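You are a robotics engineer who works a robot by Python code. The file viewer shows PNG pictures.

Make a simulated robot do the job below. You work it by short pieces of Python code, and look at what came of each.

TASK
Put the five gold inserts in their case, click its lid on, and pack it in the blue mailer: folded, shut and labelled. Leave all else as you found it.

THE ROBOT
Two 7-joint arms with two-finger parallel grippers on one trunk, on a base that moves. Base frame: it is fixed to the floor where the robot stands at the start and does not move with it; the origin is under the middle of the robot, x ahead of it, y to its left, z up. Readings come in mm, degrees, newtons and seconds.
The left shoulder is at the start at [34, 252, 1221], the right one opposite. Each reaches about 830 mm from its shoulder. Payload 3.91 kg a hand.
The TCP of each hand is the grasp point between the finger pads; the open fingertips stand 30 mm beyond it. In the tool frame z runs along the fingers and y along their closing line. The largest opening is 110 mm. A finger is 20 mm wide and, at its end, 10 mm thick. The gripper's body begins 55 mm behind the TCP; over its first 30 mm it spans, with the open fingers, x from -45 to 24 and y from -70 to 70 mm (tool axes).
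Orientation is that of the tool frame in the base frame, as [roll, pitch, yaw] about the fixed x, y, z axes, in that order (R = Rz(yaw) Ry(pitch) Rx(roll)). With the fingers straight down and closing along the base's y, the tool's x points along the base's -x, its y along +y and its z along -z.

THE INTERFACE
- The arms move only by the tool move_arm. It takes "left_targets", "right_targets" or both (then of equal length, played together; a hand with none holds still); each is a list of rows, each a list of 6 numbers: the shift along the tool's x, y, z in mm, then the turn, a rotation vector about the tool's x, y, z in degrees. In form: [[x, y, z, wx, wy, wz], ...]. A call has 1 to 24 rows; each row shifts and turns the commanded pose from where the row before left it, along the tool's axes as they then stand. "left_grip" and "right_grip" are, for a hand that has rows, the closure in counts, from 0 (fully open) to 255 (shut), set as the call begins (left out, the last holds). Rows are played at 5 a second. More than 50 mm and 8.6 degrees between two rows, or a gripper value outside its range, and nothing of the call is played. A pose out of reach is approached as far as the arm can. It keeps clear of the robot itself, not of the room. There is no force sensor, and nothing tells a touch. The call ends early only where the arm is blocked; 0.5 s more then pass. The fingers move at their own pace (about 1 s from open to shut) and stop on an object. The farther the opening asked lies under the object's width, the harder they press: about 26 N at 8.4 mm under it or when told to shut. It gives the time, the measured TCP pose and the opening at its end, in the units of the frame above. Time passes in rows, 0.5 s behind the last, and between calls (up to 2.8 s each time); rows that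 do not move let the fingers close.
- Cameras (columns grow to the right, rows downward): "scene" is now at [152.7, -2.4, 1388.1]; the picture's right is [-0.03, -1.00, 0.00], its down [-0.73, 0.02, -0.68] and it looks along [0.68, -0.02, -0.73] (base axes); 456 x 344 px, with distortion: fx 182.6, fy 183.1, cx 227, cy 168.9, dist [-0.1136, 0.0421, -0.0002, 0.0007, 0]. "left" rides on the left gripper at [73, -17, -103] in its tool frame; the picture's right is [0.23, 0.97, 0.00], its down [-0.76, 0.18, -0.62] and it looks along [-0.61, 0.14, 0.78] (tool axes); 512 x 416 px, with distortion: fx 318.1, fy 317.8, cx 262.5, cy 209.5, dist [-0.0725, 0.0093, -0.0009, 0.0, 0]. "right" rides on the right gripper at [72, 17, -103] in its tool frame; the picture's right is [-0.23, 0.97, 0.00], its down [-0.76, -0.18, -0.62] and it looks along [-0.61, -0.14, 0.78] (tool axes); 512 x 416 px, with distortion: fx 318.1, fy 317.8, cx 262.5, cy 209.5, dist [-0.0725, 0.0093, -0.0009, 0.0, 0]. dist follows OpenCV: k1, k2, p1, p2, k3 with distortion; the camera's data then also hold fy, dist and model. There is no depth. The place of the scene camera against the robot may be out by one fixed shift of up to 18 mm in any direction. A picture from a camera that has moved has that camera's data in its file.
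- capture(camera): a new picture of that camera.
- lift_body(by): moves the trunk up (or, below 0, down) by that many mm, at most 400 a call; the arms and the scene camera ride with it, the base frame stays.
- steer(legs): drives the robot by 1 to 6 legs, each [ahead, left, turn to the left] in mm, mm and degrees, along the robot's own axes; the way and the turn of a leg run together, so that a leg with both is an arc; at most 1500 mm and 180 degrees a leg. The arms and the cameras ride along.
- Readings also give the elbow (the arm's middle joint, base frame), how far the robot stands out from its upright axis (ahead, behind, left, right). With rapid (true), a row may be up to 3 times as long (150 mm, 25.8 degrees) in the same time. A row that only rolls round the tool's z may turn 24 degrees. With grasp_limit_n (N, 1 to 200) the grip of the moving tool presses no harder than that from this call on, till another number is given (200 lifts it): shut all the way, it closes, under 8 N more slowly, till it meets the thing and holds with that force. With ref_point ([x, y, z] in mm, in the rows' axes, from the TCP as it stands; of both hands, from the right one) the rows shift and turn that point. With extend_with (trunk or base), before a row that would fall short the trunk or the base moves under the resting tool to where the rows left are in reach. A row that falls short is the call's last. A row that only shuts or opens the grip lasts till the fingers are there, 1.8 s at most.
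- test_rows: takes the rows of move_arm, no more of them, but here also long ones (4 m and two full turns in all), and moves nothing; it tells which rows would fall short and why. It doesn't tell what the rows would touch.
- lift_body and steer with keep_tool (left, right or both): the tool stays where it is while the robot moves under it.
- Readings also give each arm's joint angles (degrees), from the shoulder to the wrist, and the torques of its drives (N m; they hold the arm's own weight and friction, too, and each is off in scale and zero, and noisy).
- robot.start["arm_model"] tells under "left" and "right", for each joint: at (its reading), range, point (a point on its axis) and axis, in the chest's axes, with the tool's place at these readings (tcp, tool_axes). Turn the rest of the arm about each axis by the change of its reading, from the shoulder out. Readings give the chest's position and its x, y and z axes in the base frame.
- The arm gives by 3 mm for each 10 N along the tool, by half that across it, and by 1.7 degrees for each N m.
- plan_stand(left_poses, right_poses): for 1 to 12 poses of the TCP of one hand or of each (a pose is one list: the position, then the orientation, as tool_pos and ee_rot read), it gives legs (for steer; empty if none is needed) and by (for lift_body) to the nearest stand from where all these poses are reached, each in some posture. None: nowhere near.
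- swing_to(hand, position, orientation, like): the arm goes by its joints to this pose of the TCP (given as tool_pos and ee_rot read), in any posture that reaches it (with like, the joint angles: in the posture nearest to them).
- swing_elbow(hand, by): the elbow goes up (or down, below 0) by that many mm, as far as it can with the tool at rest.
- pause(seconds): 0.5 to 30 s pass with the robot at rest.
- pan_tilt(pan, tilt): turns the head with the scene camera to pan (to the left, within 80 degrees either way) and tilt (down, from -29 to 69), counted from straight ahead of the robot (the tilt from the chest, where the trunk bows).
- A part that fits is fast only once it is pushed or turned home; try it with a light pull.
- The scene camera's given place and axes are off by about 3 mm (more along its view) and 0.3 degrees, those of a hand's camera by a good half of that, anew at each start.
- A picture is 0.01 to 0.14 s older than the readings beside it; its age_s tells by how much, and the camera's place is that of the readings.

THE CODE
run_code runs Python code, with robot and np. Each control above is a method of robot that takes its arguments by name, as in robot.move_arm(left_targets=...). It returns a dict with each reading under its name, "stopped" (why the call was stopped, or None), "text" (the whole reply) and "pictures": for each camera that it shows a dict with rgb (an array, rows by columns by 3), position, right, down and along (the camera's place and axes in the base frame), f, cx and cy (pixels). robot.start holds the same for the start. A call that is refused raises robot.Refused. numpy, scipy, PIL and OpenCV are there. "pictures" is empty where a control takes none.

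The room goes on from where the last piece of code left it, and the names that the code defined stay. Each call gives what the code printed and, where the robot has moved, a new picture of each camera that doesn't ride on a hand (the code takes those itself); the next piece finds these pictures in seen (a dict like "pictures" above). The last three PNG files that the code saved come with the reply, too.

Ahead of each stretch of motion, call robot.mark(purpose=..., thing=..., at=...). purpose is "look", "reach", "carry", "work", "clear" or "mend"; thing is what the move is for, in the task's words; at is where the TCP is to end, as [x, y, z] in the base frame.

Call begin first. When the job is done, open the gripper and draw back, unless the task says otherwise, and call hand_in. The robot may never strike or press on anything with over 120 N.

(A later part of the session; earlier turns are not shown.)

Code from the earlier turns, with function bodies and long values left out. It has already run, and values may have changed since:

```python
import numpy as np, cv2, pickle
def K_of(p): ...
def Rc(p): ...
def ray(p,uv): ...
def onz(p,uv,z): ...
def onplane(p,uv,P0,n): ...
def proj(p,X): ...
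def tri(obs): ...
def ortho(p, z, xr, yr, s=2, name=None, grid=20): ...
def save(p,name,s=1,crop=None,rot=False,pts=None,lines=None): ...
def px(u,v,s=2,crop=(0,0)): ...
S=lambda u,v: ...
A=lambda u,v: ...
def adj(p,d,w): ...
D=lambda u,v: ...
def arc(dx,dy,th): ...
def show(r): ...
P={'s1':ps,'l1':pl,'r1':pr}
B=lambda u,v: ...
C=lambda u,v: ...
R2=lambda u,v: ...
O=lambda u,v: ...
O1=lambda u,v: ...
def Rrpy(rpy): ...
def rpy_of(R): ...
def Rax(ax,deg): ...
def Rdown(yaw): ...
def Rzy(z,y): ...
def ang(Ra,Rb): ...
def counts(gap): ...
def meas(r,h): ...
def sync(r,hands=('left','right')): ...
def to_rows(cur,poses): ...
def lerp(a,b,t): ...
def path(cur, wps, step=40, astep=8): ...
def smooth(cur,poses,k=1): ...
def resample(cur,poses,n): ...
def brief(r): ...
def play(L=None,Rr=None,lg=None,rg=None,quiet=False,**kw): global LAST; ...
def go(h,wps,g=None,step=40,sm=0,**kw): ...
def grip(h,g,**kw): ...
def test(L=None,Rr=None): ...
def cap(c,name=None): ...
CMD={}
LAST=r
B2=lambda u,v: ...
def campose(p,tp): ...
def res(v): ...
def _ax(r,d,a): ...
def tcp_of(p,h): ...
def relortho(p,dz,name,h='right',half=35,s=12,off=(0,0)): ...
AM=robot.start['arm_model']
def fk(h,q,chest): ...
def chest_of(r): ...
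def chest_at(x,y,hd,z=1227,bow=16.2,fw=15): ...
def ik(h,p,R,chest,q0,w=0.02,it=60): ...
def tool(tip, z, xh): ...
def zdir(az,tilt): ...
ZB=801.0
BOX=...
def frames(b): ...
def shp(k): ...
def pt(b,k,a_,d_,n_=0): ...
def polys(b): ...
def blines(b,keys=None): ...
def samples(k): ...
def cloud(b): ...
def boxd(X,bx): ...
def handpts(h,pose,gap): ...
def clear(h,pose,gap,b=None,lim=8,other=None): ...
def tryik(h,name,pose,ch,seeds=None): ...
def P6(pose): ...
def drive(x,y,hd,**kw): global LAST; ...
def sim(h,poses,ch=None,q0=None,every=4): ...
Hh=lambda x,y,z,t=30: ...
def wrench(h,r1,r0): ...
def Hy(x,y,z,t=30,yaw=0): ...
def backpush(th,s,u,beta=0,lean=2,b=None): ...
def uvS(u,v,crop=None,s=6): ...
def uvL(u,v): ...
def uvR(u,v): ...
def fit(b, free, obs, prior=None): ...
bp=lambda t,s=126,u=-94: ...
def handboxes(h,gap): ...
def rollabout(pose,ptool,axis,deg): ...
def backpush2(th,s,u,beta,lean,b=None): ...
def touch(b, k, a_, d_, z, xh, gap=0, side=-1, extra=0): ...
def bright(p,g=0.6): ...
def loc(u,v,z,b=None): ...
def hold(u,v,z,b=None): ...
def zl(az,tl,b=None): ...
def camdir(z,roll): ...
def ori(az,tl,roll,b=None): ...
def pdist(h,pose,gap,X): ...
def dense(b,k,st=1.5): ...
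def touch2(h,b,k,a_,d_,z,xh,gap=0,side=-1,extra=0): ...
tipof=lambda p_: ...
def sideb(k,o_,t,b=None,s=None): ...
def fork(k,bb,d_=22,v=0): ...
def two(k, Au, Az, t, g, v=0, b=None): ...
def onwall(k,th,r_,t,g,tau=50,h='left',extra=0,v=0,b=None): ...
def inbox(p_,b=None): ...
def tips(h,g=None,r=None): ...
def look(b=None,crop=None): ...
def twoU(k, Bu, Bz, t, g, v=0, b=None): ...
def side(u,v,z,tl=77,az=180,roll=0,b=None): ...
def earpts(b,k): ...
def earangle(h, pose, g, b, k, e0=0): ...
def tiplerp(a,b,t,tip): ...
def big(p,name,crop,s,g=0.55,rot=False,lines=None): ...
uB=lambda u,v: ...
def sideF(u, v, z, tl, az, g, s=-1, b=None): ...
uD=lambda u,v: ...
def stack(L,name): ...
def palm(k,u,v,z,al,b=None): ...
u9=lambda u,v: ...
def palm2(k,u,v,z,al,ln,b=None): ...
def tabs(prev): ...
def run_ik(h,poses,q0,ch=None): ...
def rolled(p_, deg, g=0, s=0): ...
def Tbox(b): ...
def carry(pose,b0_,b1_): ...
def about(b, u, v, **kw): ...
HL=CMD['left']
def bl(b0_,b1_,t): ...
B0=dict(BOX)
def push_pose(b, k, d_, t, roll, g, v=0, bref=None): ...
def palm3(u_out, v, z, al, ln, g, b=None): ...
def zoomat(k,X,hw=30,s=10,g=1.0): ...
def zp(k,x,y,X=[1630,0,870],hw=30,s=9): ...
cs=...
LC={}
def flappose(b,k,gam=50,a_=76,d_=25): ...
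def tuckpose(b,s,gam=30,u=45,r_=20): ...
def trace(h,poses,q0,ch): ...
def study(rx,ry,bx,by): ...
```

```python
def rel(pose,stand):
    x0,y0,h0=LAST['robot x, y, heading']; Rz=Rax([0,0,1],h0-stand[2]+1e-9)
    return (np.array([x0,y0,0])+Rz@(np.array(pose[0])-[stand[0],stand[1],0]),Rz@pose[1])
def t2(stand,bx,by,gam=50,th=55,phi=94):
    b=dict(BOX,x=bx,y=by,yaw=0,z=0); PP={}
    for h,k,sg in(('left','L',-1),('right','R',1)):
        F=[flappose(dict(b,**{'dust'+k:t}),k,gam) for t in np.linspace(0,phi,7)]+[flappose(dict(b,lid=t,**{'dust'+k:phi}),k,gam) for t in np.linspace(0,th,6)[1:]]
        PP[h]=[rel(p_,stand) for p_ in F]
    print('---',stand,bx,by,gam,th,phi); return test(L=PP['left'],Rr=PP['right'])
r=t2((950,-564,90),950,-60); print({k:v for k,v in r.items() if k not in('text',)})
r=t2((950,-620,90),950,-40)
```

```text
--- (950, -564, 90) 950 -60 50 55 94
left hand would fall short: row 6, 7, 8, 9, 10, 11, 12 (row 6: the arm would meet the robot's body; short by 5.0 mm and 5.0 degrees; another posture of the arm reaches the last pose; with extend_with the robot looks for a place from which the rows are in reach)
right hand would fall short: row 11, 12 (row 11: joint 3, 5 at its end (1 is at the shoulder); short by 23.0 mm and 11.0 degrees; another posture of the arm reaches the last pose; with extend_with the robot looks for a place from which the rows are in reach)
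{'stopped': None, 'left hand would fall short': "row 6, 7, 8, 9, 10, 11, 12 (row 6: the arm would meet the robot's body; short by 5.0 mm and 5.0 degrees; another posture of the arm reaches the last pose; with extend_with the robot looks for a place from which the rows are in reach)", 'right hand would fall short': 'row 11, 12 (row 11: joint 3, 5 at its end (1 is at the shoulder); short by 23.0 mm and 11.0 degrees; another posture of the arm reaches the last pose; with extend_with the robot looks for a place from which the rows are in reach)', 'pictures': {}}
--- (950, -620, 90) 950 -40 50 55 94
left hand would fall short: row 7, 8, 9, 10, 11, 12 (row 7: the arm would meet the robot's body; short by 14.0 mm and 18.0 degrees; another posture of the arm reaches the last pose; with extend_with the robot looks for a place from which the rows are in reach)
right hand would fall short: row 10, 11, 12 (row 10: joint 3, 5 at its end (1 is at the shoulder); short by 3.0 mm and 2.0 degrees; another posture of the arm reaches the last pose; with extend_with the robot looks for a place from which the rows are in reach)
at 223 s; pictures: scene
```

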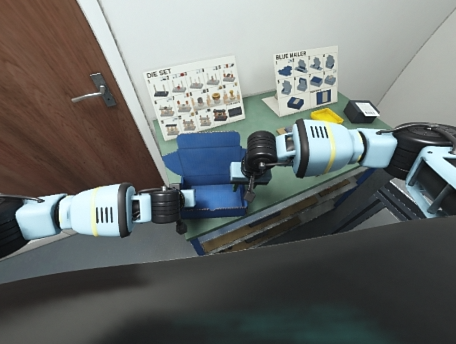

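```python
def flappose(b,k,gam=66,a_=88,d_=30,cam=None):
    o,a,d,n=frames(b)['dust'+k]; c,s=np.cos(np.radians(gam)),np.sin(np.radians(gam))
    cam=cam if cam is not None else (1 if k=='R' else -1)
    return tool(o+a*a_+d*d_,-(c*d+s*a),cam*(c*a-s*d))
def t2(stand,bx,by,yaw=0,gam=66,th=55,phi=94):
    b=dict(BOX,x=bx,y=by,yaw=yaw,z=0); PP={}
    for h,k,sg in(('left','L',-1),('right','R',1)):
        F=[flappose(dict(b,**{'dust'+k:t}),k,gam) for t in np.linspace(0,phi,7)]+[flappose(dict(b,lid=t,**{'dust'+k:phi}),k,gam) for t in np.linspace(0,th,12)[1:]]
        PP[h]=[rel(p_,stand) for p_ in F]
    print('---',stand,bx,by,yaw,gam,th,phi); r=robot.test_rows(left_targets=to_rows(CMD['left'],PP['left']),right_targets=to_rows(CMD['right'],PP['right']))
    print(r['text'][:700].replace('; with extend_with the robot looks for a place from which the rows are in reach',''))
for st,bx,by,yw in [((950,-564,90),950,-60,0),((950,-600,90),950,-40,0),((950,-564,90),950,-100,0),((970,-580,90),900,-60,0),((950,-580,90),950,-60,15),((950,-580,90),1000,-60,0)]:
    t2(st,bx,by,yw)
b=dict(BOX,x=950,y=-60,yaw=0,z=0,tuck=48)
for phi,th in [(0,0),(30,0),(60,0),(94,0),(94,25),(94,52)]:
    bb=dict(b,dustL=phi,dustR=phi,lid=th); pl,pr=flappose(bb,'L'),flappose(bb,'R')
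    print(phi,th,clear('left',pl,3,bb,10,other=('right',pr,3)),clear('right',pr,3,bb,10))
```

```text
--- (950, -564, 90) 950 -60 0 66 55 94
right hand would fall short: row 17, 18 (row 17: joint 3, 5 at its end (1 is at the shoulder); short by 11.0 mm and 5.0 degrees; another posture of the arm reaches the last pose)
--- (950, -600, 90) 950 -40 0 66 55 94
right hand would fall short: row 17, 18 (row 17: joint 3, 5 at its end (1 is at the shoulder); short by 12.0 mm and 5.0 degrees; another posture of the arm reaches the last pose)
--- (950, -564, 90) 950 -100 0 66 55 94
right hand would fall short: row 17, 18 (row 17: joint 3, 5 at its end (1 is at the shoulder); short by 10.0 mm and 4.0 degrees; another posture of the arm reaches the last pose)
--- (970, -580, 90) 900 -60 0 66 55 94
every row is in reach
--- (950, -580, 90) 950 -60 15 66 55 94
right hand would fall short: row 14, 15, 16, 17, 18 (row 14: joint 5 at its end (1 is at the shoulder); short by 11.0 mm and 5.0 degrees; another posture of the arm reaches the last pose)
--- (950, -580, 90) 1000 -60 0 66 55 94
right hand would fall short: row 15, 16, 17, 18 (row 15: joint 3, 5 at its end (1 is at the shoulder); short by 7.0 mm and 3.0 degrees; another posture of the arm reaches the last pose)
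0 0 ['dustL:fing+ 1'] ['dustR:tip+ 1']
30 0 ['dustL:tip- 1'] ['dustR:fing- 1']
60 0 ['dustL:fing- 1'] ['dustR:tip+ 1']
94 0 ['tuck:body 4', 'dustL:fing- 1', 'OTHER:body 36'] ['tuck:body 4', 'dustR:fing- 1']
94 25 ['tuck:body 4', 'dustL:tip- 1', 'OTHER:body 36'] ['tuck:body 4', 'dustR:fing- 1']
94 52 ['tuck:body 4', 'dustL:tip- 1', 'OTHER:body 36'] ['tuck:body 4', 'dustR:fing- 1']
at 223 s; pictures: scene
```

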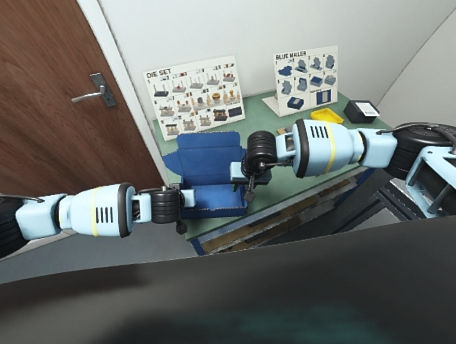

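```python
ST=(960,-580,90)
pre=rel((np.array([1209,-14,945.]),Rdown(-91.2)),ST); print(P6(pre))
c=CMD['right']
w1=(c[0]+[0,0,32],c[1]); w2=(loc(240,5,140),pre[1])
PR=smooth(c,path(c,[w1+(16,),w2,pre],45),1)
b1=about(BOX,-104,20,dz=16)
PL=[CMD['left']]*2+[carry(HL,B0,bl(BOX,b1,t)) for t in np.linspace(0,1,len(PR)-1)[1:]]
print(len(PR),len(PL),P6(CMD['left']),P6(carry(HL,B0,BOX)))
for i,p_ in enumerate(PR): print(i,inbox(tipof(p_)).round(),clear('right',p_,50,bl(BOX,b1,max(0,(i-1)/(len(PR)-2))),25))
test(L=PL,Rr=PR);
```

```text
[1011.5071102655876, -100.33192454416053, 945.0, -180.0, 0.0, -106.199999999]
9 9 [646.371439971479, -106.71794503454163, 848.7403226100539, 179.99999999873097, 38.000000001, -110.00000000078127] [647.371439971479, -106.71794503454163, 848.6403226100539, 179.99999999873097, 38.000000001, -110.00000000078127]
0 [97. -0. 78.] ['oR:tip- 17', 'sR:tip- 17', 'iR:tip- 23']
1 [106.  -0.  91.] []
2 [133.   1.  98.] []
3 [168.   2. 102.] []
4 [204.   4. 106.] []
5 [231.  15. 109.] []
6 [239.  48. 111.] ['dustR:body 24']
7 [238.  90. 113.] ['dustR:body 23']
8 [237. 132. 114.] []
every row is in reach
at 223 s; pictures: scene
```

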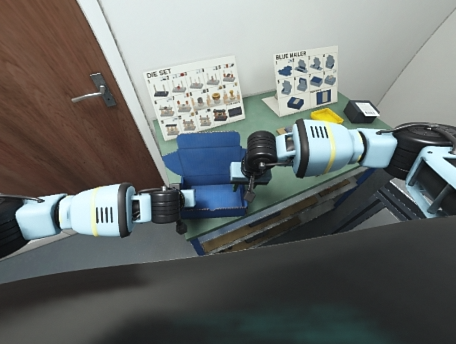

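```python
robot.mark(purpose='carry',thing='blue mailer (lift it to bring it to the case)',at=[float(x) for x in PL[-1][0]])
r=play(L=PL,Rr=PR,rg=60); BOX=b1
k=look()
```

```text
t=224.9 stop=None
 l [ 645.9 -106.7  862.7] [ 179.5   38.  -110.1] gap 9.0  err [-1.5  0.  -1.9] 0.4deg q=[  81   32 -100  113   22  -76   90] tq=[15.6 -1.1  6.6  2.9 -0.7  0.1 -0.1]
 r [1009.7  -98.8  946.4] [-179.9   -0.6 -106.5] gap 59.6  err [-1.8  1.5  1.4] 0.7deg q=[  99   36  -94   76  -93   82 -138] tq=[19.2  1.4  8.2 -0.3 -0.  -0.1  0. ]
pics 239
at 225 s; pictures: scene, a.png, b.png, c.png
```

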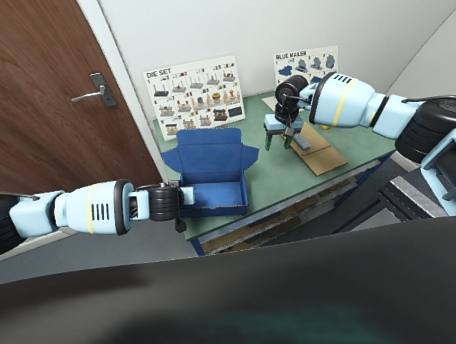

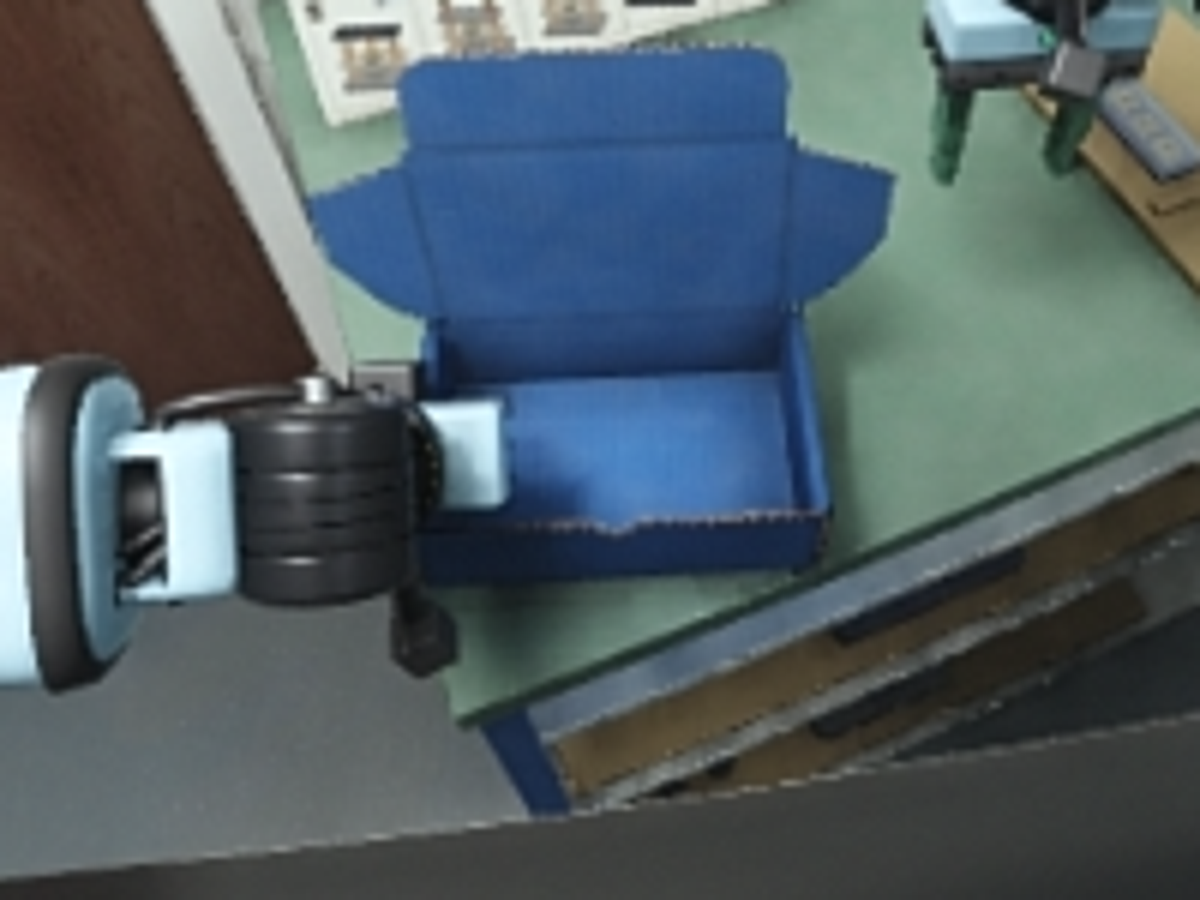

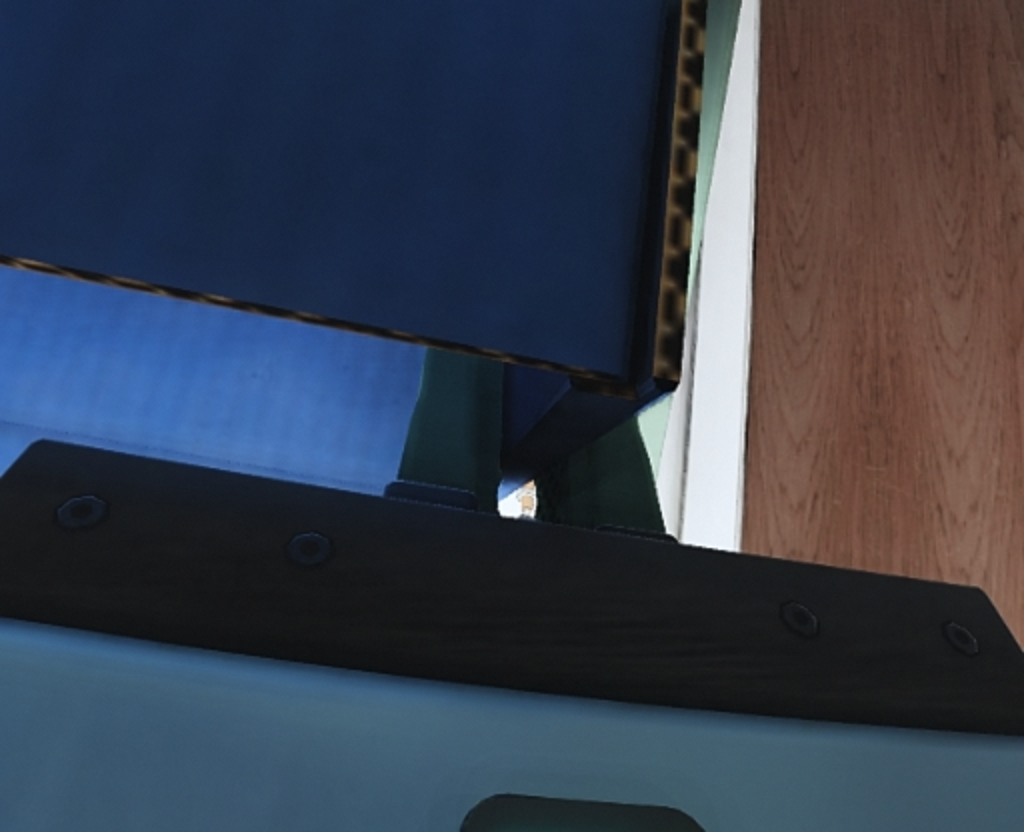

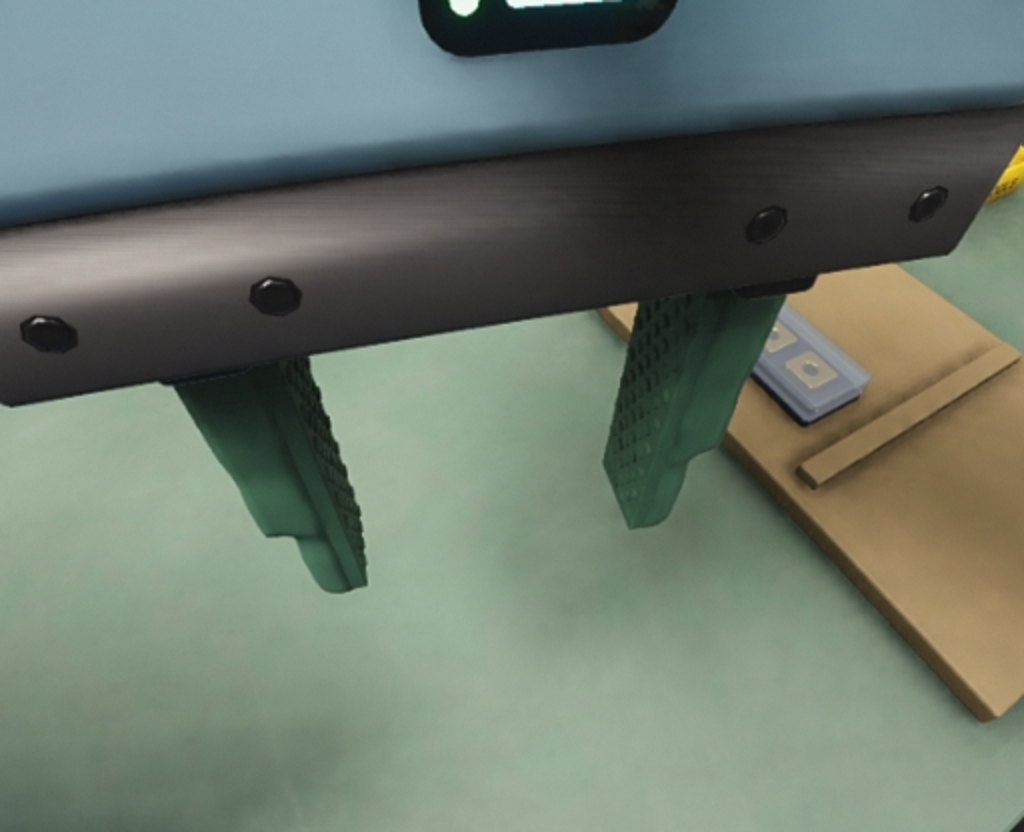

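```python
HM=meas(LAST,'left'); BM=dict(BOX,z=15)
robot.mark(purpose='carry',thing='blue mailer (bring it next to the case)',at=[868,-113,863])
drive(*ST)
print(LAST['robot x, y, heading'])
m=meas(LAST,'left'); Rd=m[1]@HM[1].T; O=m[0]+Rd@(np.array([BM['x'],BM['y'],ZB+BM['z']])-HM[0])
BOX=dict(BM,x=O[0],y=O[1],z=O[2]-ZB,yaw=BM['yaw']+rpy_of(Rd)[2]); print({k:round(float(BOX[k]),1) for k in('x','y','z','yaw')},rpy_of(Rd))
HL=m; B0=dict(BOX)
k=look()
save(P['s'+k],'a.png',3,lines=blines(BOX))
```

```text
t=228.6 stop=None
 l [ 857.5 -115.3  862.8] [179.9  37.8 -95.2] gap 9.0  err [0. 0. 0.] 0.0deg q=[  81   32 -100  113   22  -75   90] tq=[15.  -1.3  5.9  3.6 -0.6  0.1 -0. ]
 r [1205.3  -13.5  946.6] [-179.9   -0.1  -91.6] gap 59.6  err [0. 0. 0.] 0.0deg q=[  99   36  -94   76  -94   82 -138] tq=[18.8  1.   8.2 -0.5  0.1  0.  -0. ]
[955.5, -581.9, 89.6] [956.6, -565.5, 1226.8]
[955.5, -581.9, 89.6]
{'x': 961.4, 'y': -126.5, 'z': 15.7, 'yaw': -5.3} [-0.3 -0.2 14.7]
pics 242
at 229 s; pictures: scene, b.png, c.png, a.png
```

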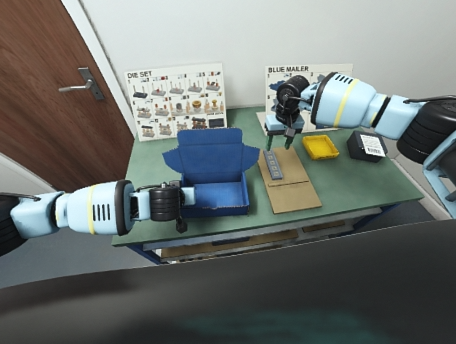

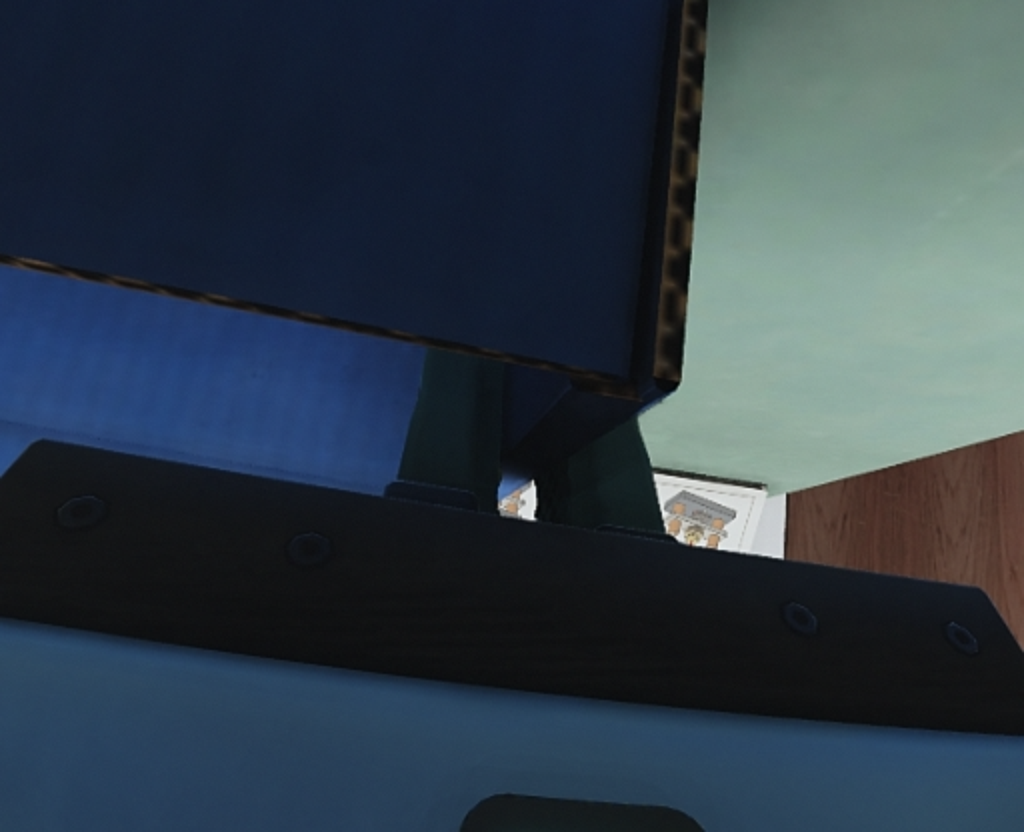

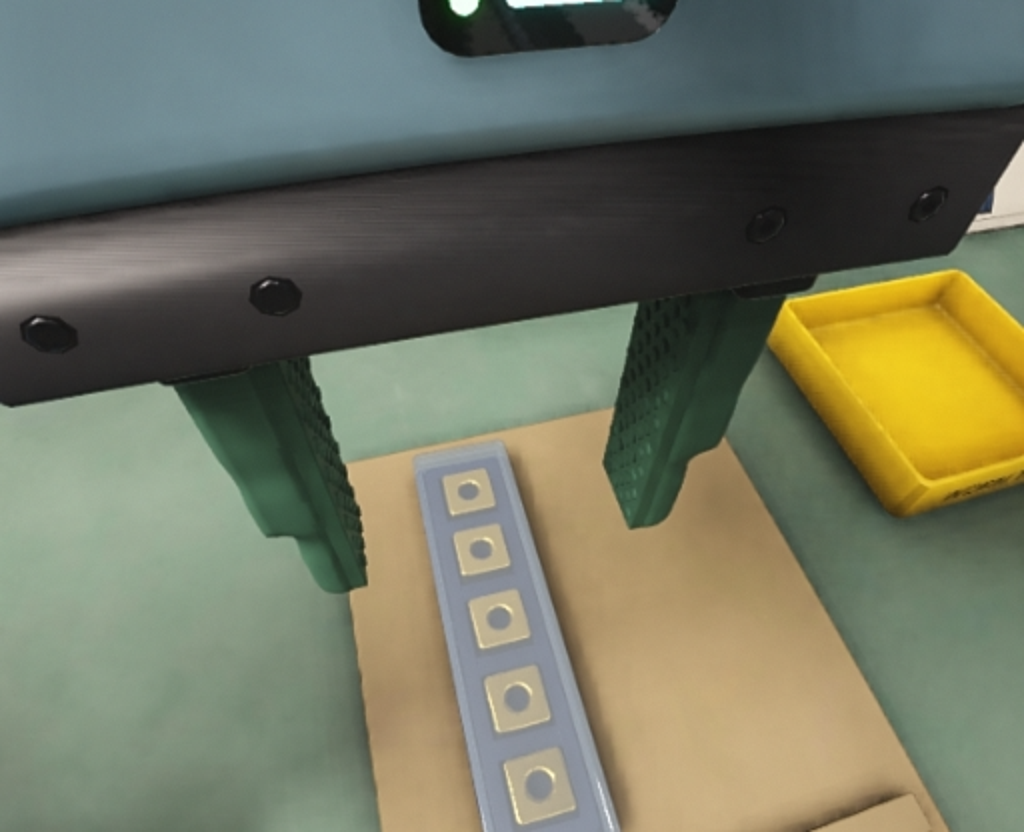

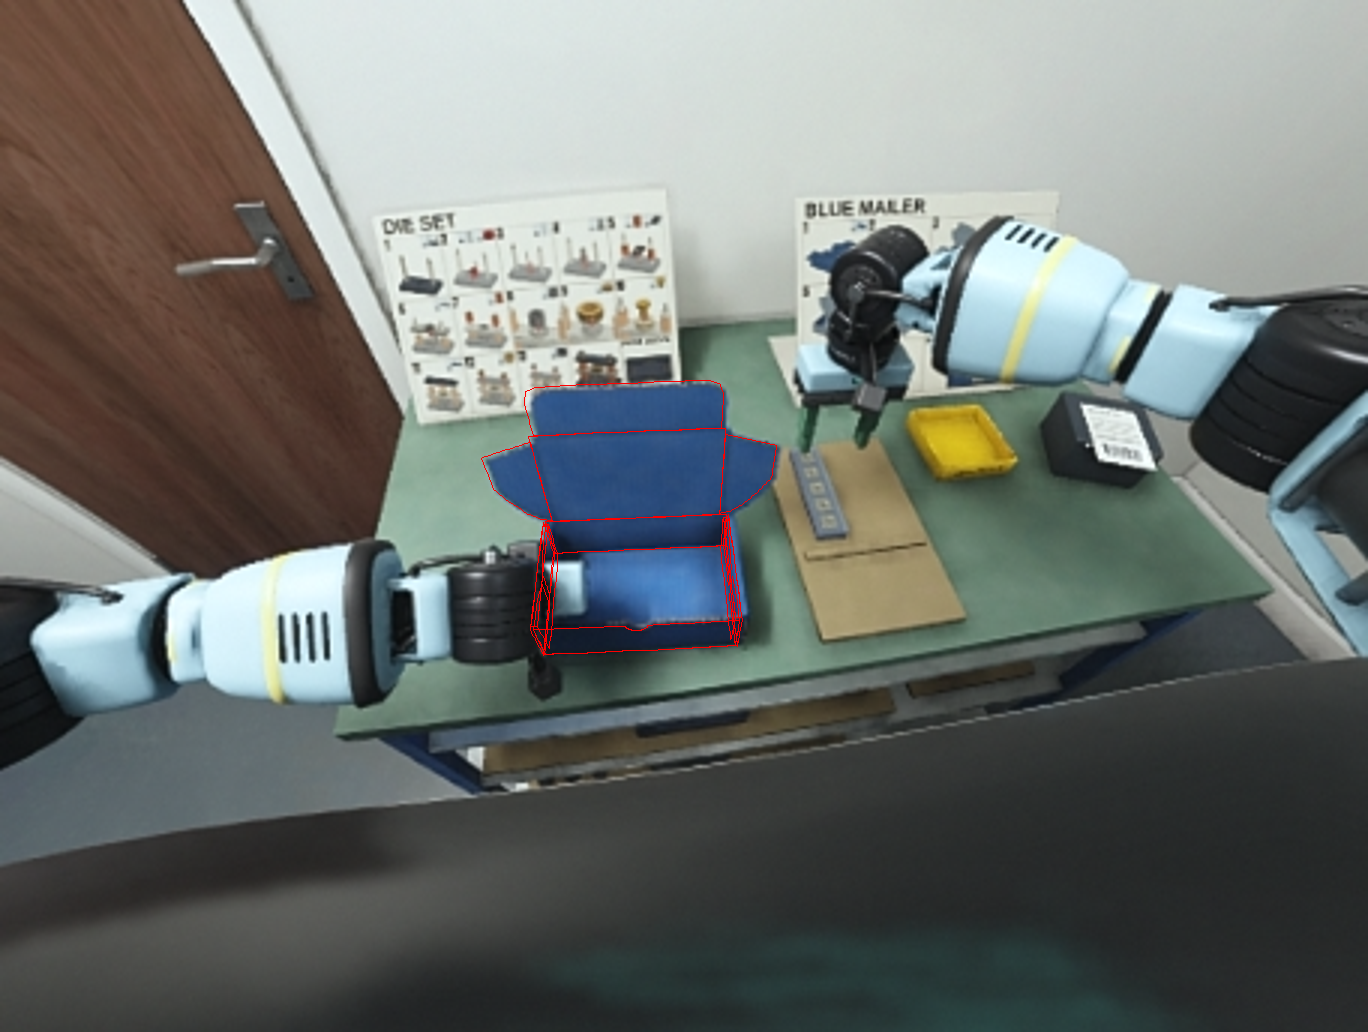

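```python
p=P['r242']
H=np.array([onz(p,uvR(*q),821) for q in [(469,491),(481,549),(499,618),(517,697),(540,785)]]); print(H)
print([onz(p,uvR(*q),828) for q in [(415,456),(503,441),(478,828),(620,828)]])
d=H[0]-H[4]; print(np.degrees(np.arctan2(d[1],d[0])))
CG=(np.array([H[2][0],H[2][1],847.]),Rdown(-91.5)); print(P6(CG))
b2=dict(BOX,x=885,y=-65,yaw=-4,z=-0.3)
mid=dict(bl(BOX,b2,0.9),z=12)
c=CMD['left']; PL=smooth(c,path(c,[carry(HL,B0,mid)+(30,),carry(HL,B0,b2)+(7,)]),1)
c=CMD['right']; PR=smooth(c,path(c,[(CG[0]+[0,0,32],CG[1],25),CG+(12,)]),1)
print(len(PL),len(PR)); test(L=resample(CMD['left'],PL,6),Rr=resample(CMD['right'],PR,6));
```

```text
[[1211.4   52.8  821. ]
 [1209.9   25.7  821. ]
 [1209.6   -3.1  821. ]
 [1208.4  -31.7  821. ]
 [1208.1  -59.8  821. ]]
[array([1192.5,   71.1,  828. ]), array([1230.5,   69.3,  828. ]), array([1186.1,  -67.1,  828. ]), array([1227.2,  -78.2,  828. ])]
88.31677414499298
[1209.5786702649923, -3.1164785680973353, 847.0, -180.0, 0.0, -91.50000000000001]
6 6
every row is in reach
at 229 s; pictures: scene
```

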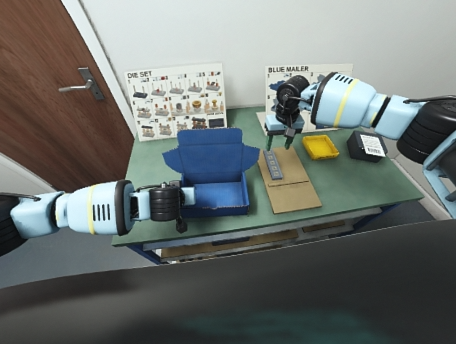

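```python
CG=(np.array([1209.5,-3.3,845.]),Rdown(-91.5))
c=CMD['right']; PR=smooth(c,path(c,[(CG[0]+[0,0,32],CG[1],25),CG+(11,)]),1)
robot.mark(purpose='reach',thing='shut insert case (while the left hand sets the blue mailer down)',at=[float(x) for x in CG[0]])
r=play(L=PL,Rr=PR); BOX=dict(b2,z=0)
k=look((None),(110,110,310,260))
```

```text
t=230.3 stop=None
 l [782.4 -55.4 848.3] [-179.7   38.   -93.6] gap 9.0  err [1.5 0.8 1.5] 0.4deg q=[ 82  40 -99 104  25 -61  83] tq=[14.   0.6  5.5  2.2 -0.3  0.  -0.1]
 r [1210.4   -4.6  844.4] [-179.8   -0.1  -91.6] gap 59.6  err [ 0.9 -1.3 -0.6] 0.2deg q=[  90   30  -95   64  -97   72 -143] tq=[18.9  2.1  7.2  0.1  0.  -0.   0. ]
pics 245
at 230 s; pictures: scene, a.png, b.png, c.png
```

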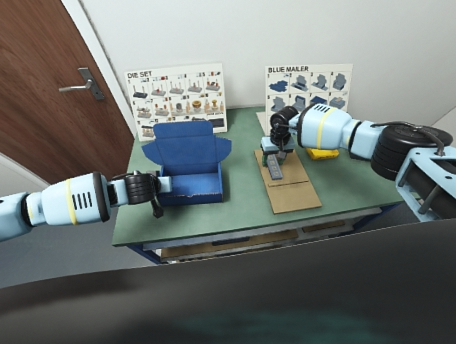

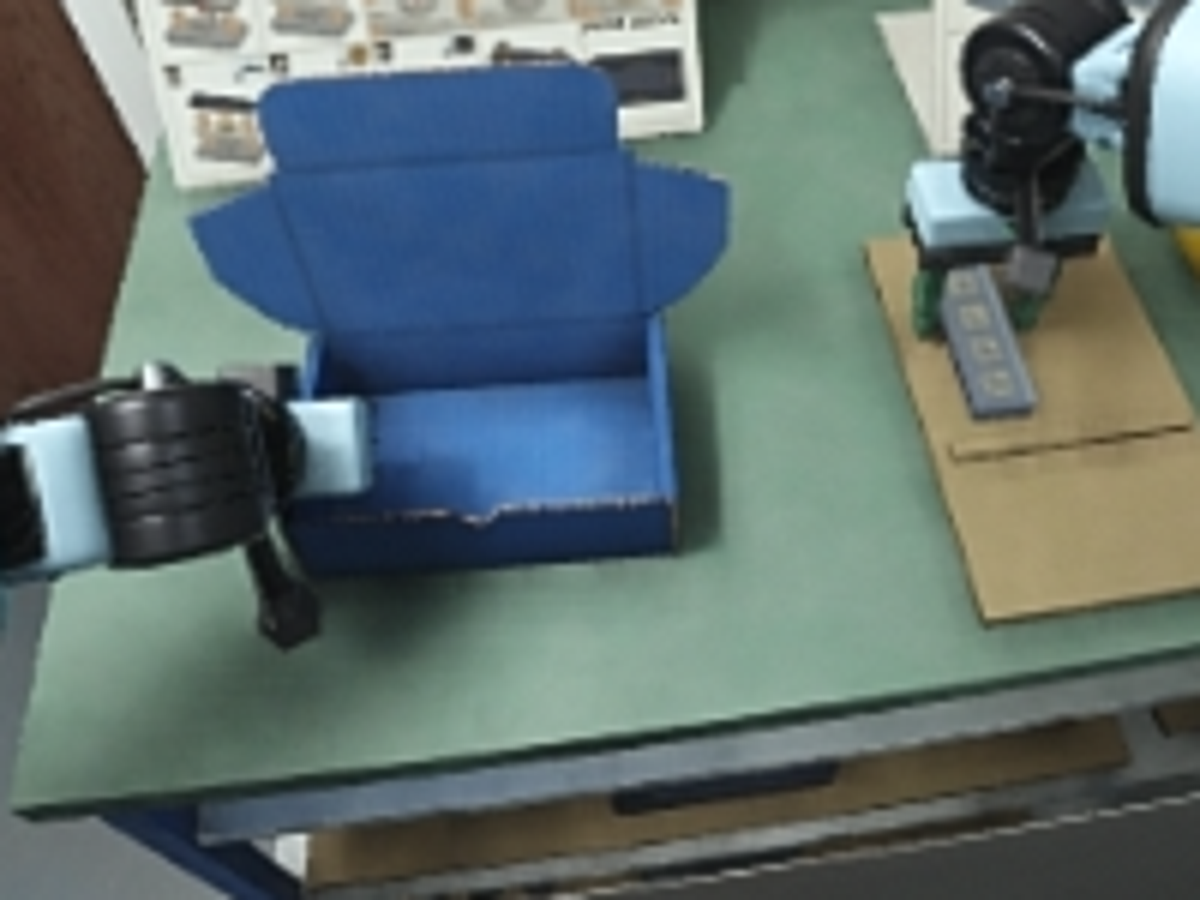

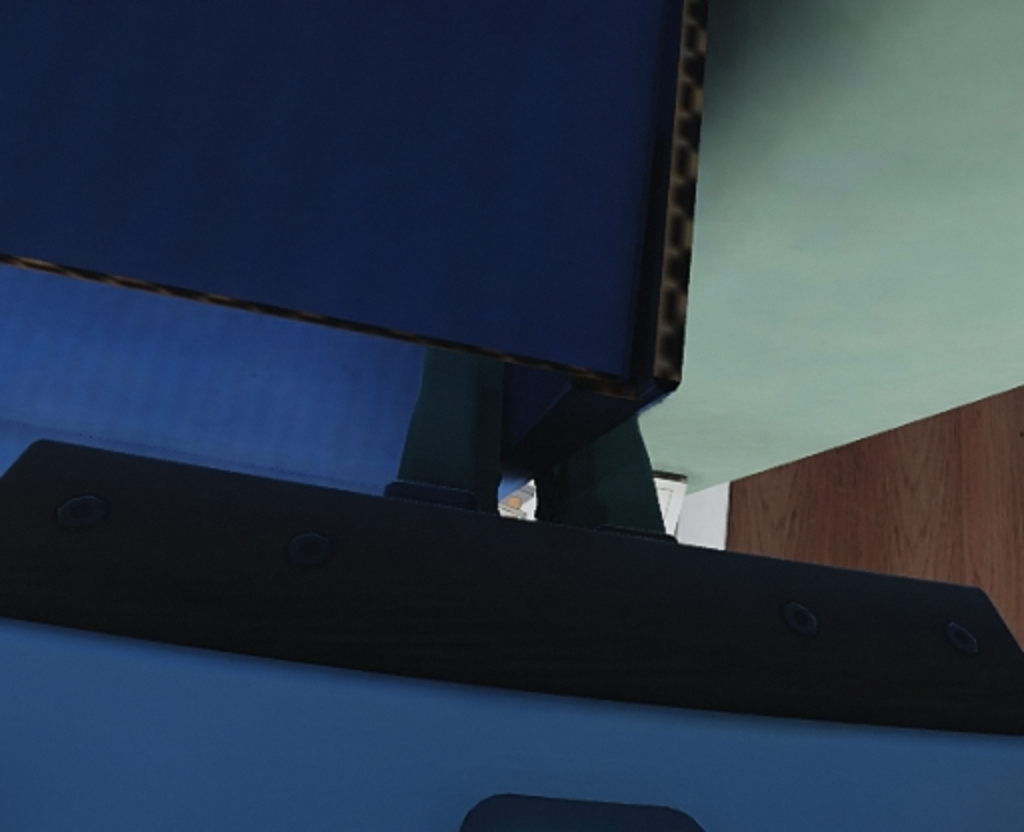

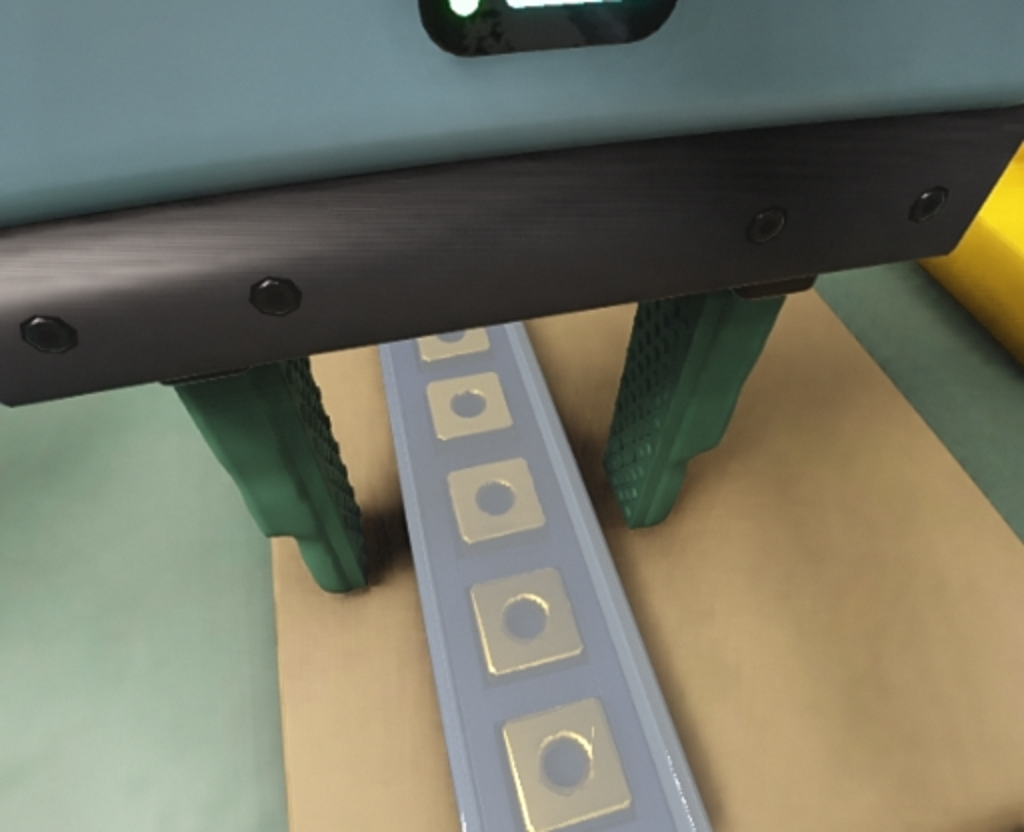

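```python
robot.mark(purpose='reach',thing='shut insert case (grip it; left hand lets the mailer go)',at=[float(x) for x in CG[0]])
r=play(L=[CMD['left']],Rr=[CMD['right']],lg=30,rg=0)
CROP=(110,110,310,260)
k=look(None,CROP)
p=P['s'+k]; big(p,'a.png',(135,115,245,215),11,g=0.8,lines=blines(BOX,['front','lid','tuck','dustL','dustR','sR','base']))
```

```text
t=231.3 stop=None
 l [779.5 -55.4 846.3] [-179.7   38.   -93.6] gap 29.9  err [-1.4  0.8 -0.5] 0.4deg q=[ 82  41 -99 104  25 -61  83] tq=[16.2  0.1  7.4  3.1 -0.6  0.  -0.1]
 r [1210.4   -4.8  844. ] [-179.8   -0.1  -91.6] gap 39.3  err [ 0.9 -1.5 -1. ] 0.2deg q=[  90   30  -95   64  -97   72 -143] tq=[19.1  1.8  7.2 -0.2  0.  -0.  -0. ]
pics 248
at 231 s; pictures: scene, b.png, c.png, a.png
```

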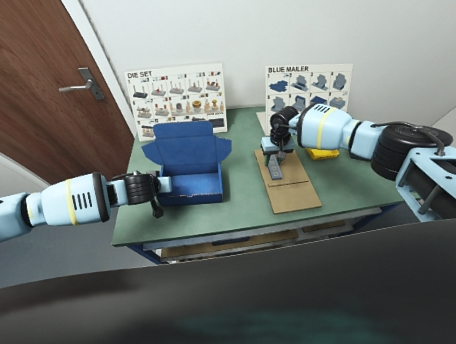

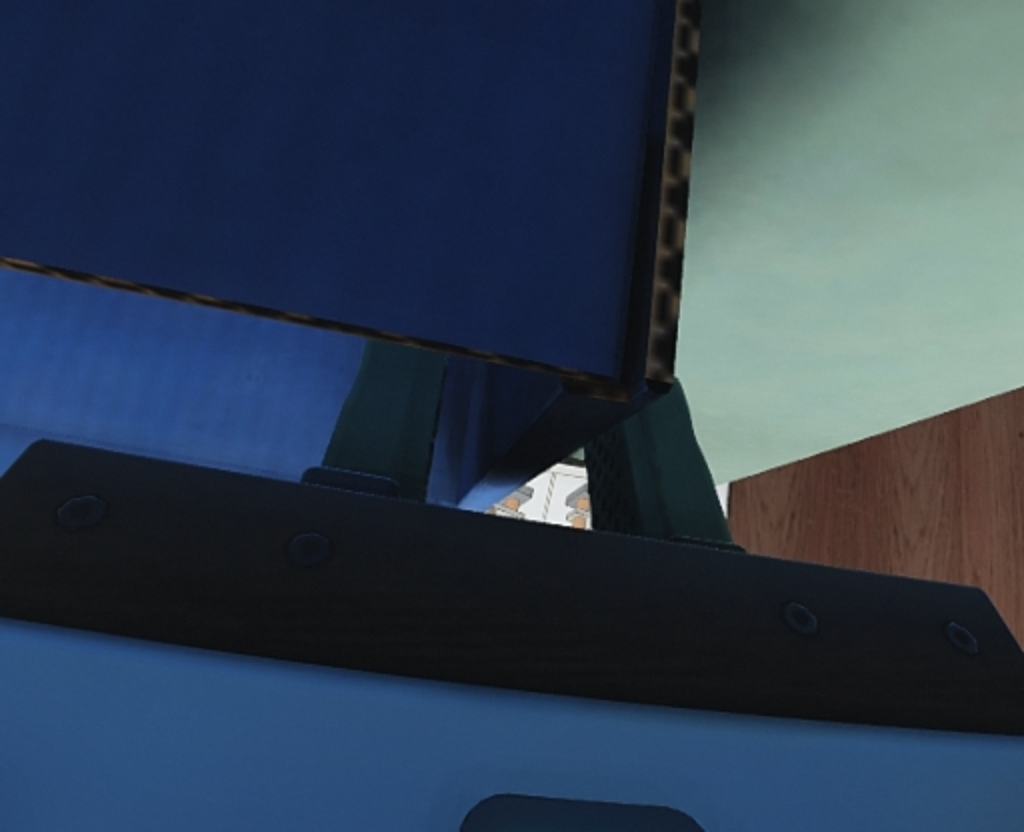

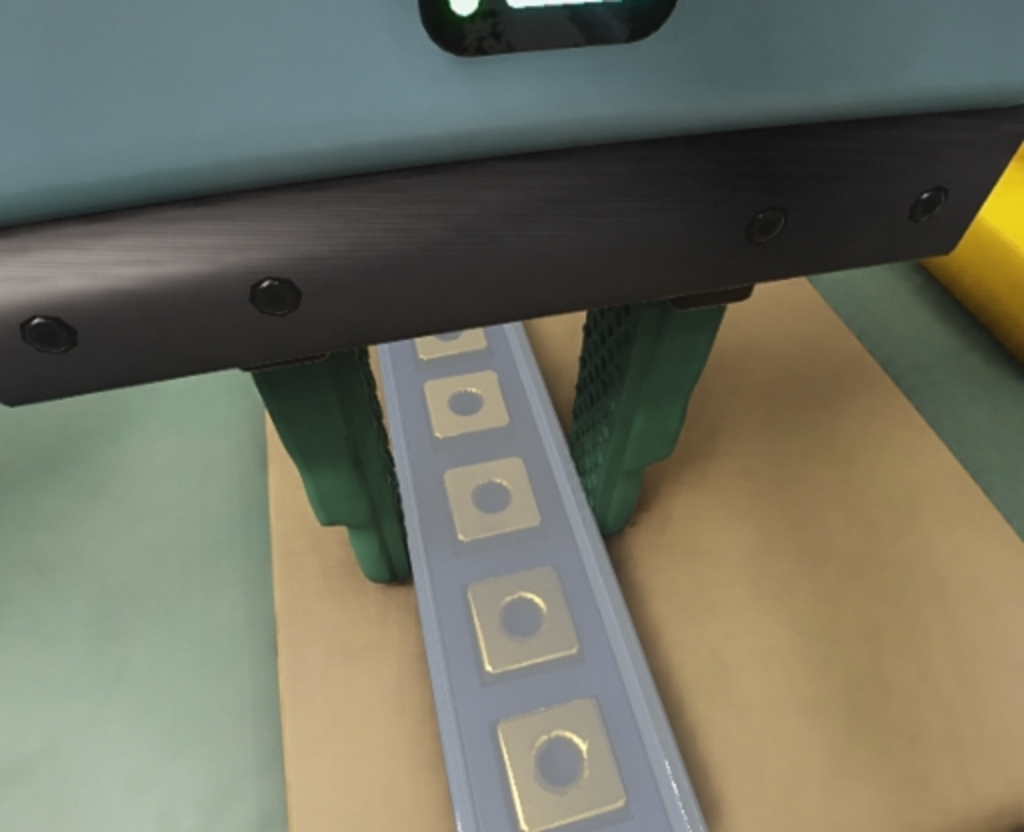

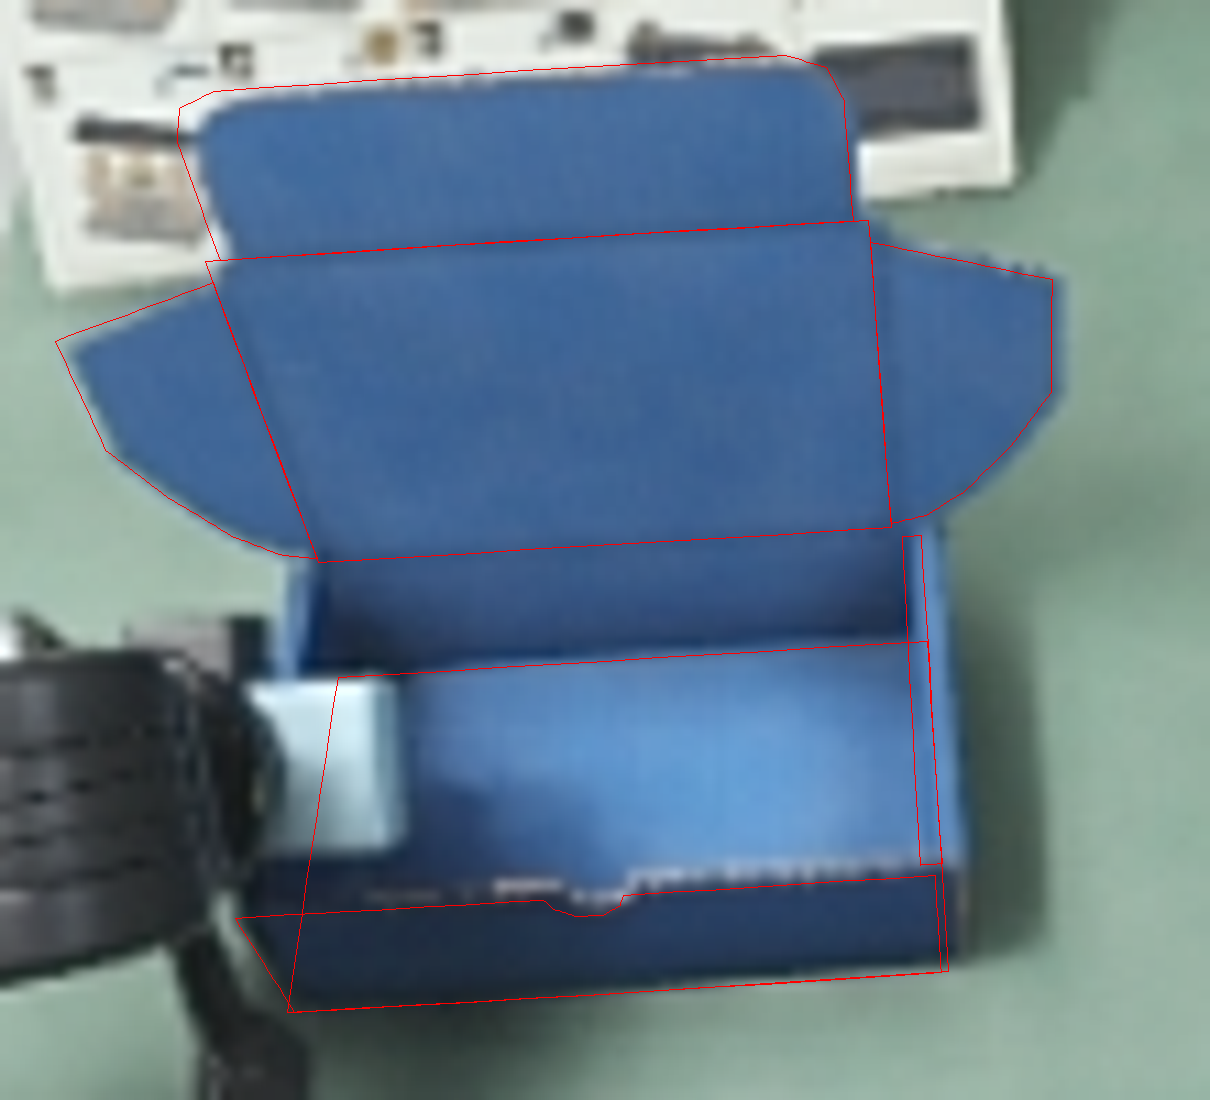

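```python
BOX=dict(BOX,x=BOX['x']+3,y=BOX['y']+0.5,lid=-1)
def tuckpose(b,s=-1,gam=24,u=40,r_=22,cam=-1):
    o,a,d,n=frames(b)['tuck']; c,sn=np.cos(np.radians(gam)),np.sin(np.radians(gam))
    return tool(o+a*s*u+d*r_,-(c*d+sn*s*a),cam*(sn*d-c*s*a))
c=CMD['right']; Rend=Rdown(-180+BOX['yaw'])
def Ry(t): return lerp(c,(c[0],Rend),t)[1]
def at(u,v,z): q=loc(u,v,0); q[2]=z; return q
wp=[(c[0]+[0,0,22],c[1],12),(at(285,45,905),Ry(.2),45),(at(205,-18,922),Ry(.48),45),(at(20,-16,922),Ry(.95),45),(at(0,-14,895),Rend,30),(at(0,-14,850),Rend,25),(at(0,-14,835.2),Rend,8)]
PR=smooth(c,path(c,wp),1)
c=CMD['left']; TW=tuckpose(BOX); W=(loc(-185,66,290),TW[1])
w1=(c[0]-c[1][:,2]*62,c[1]); w2=(loc(-165,-15,225),lerp(c,W,.55)[1])
PL=smooth(c,path(c,[w1+(25,),w2,W],40),1); print(len(PL),len(PR))
PL=resample(c,PL,len(PR)-3)+[W]*3
casepts=np.array(np.meshgrid(np.linspace(-77,77,30),np.linspace(-20,20,9),[16,24,32])).reshape(3,-1).T
from scipy.spatial import cKDTree
T=cKDTree(np.vstack([v for kk,v in cloud(BOX).items() if kk!='base']))
for i,(a_,b_) in enumerate(zip(PL,PR)):
    print(i,inbox(b_[0]).round(),'case %.0f'%T.query(b_[0]+casepts@b_[1].T)[0].min(),clear('right',b_,40,BOX,16,other=('left',a_,30)),'|',inbox(tipof(a_)).round(),clear('left',a_,30,BOX,12))
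test(L=PL,Rr=PR);
T2=[tuckpose(dict(BOX,tuck=t)) for t in np.linspace(0,92,8)]; test(L=[w1,w2,W]+T2);
```

```text
16 21
0 [316.  84.  55.] case 167 [] | [-108.    8.   37.] ['sL:fing- 9', 'iL:tip- 9']
1 [314.  80.  66.] case 159 [] | [-107.   -3.   51.] ['sL:tip- 9', 'iL:tip- 9']
2 [306.  71.  79.] case 146 [] | [-108.  -12.   66.] ['sL:tip- 7', 'iL:tip- 7']
3 [296.  58.  91.] case 132 [] | [-112.  -16.   82.] []
4 [283.  44. 102.] case 119 [] | [-116.  -15.   98.] []
5 [265.  29. 108.] case 105 [] | [-122.  -13.  114.] []
6 [245.  14. 112.] case 84 [] | [-128.  -11.  130.] []
7 [225.  -2. 117.] case 60 [] | [-134.  -10.  146.] []
8 [202. -14. 120.] case 37 [] | [-140.   -8.  162.] []
9 [174. -18. 121.] case 26 [] | [-146.   -6.  179.] []
10 [143. -17. 121.] case 26 [] | [-152.   -3.  193.] []
11 [112. -17. 121.] case 26 ['dustR:body 15'] | [-155.    4.  205.] []
12 [ 82. -17. 121.] case 26 ['lid:body 15', 'tuck:body 15'] | [-158.   13.  215.] []
13 [ 51. -16. 121.] case 26 ['lid:body 15', 'tuck:body 15'] | [-161.   24.  225.] []
14 [ 25. -16. 118.] case 22 ['lid:body 15'] | [-164.   34.  234.] []
15 [ 10. -15. 108.] case 18 ['lid:body 15'] | [-166.   44.  244.] []
16 [  2. -14.  92.] case 21 ['lid:body 14'] | [-170.   54.  253.] []
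17 [ -0. -14.  72.] case 24 ['lid:body 13'] | [-173.   65.  263.] []
18 [ -0. -14.  53.] case 24 ['lid:body 13'] | [-173.   65.  263.] []
19 [ -0. -14.  42.] case 24 ['base:tip+ 12', 'front:root- 14', 'lid:body 12', 'BENCH:tip+ 13'] | [-173.   65.  263.] []
20 [ -0. -14.  34.] case 24 ['base:tip+ 4', 'front:root- 14', 'lid:body 12', 'BENCH:tip+ 5'] | [-173.   65.  263.] []
every row is in reach
every row is in reach
at 231 s; pictures: scene
```

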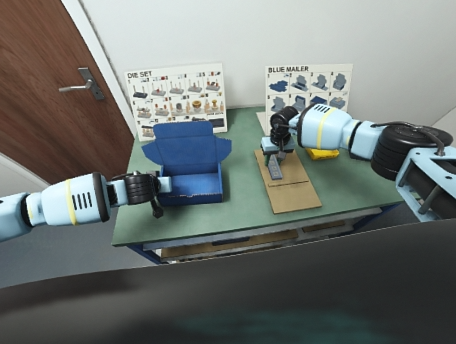

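```python
robot.mark(purpose='carry',thing='shut insert case into the blue mailer',at=[float(x) for x in PR[-1][0]])
r0=LAST; r=play(L=PL,Rr=PR)
k=look(None,CROP)
```

```text
t=236.6 stop=None
 l [ 709.    15.1 1088.5] [-177.2   24.1  177.2] gap 29.9  err [ 0.9  0.9 -2.5] 0.2deg q=[111  38 -91  62 116 -86 -68] tq=[21.5 -3.   7.1 -0.2  0.5  0.  -0.1]
 r [888.4 -78.5 835.4] [-179.9   -0.2  176.2] gap 39.3  err [ 1.4 -0.   0.2] 0.3deg q=[  86   -7  -94   52 -105   77  -24] tq=[16.5 -2.3  5.5  0.2 -0.2 -0.4 -0.1]
pics 251
at 237 s; pictures: scene, a.png, b.png, c.png
```

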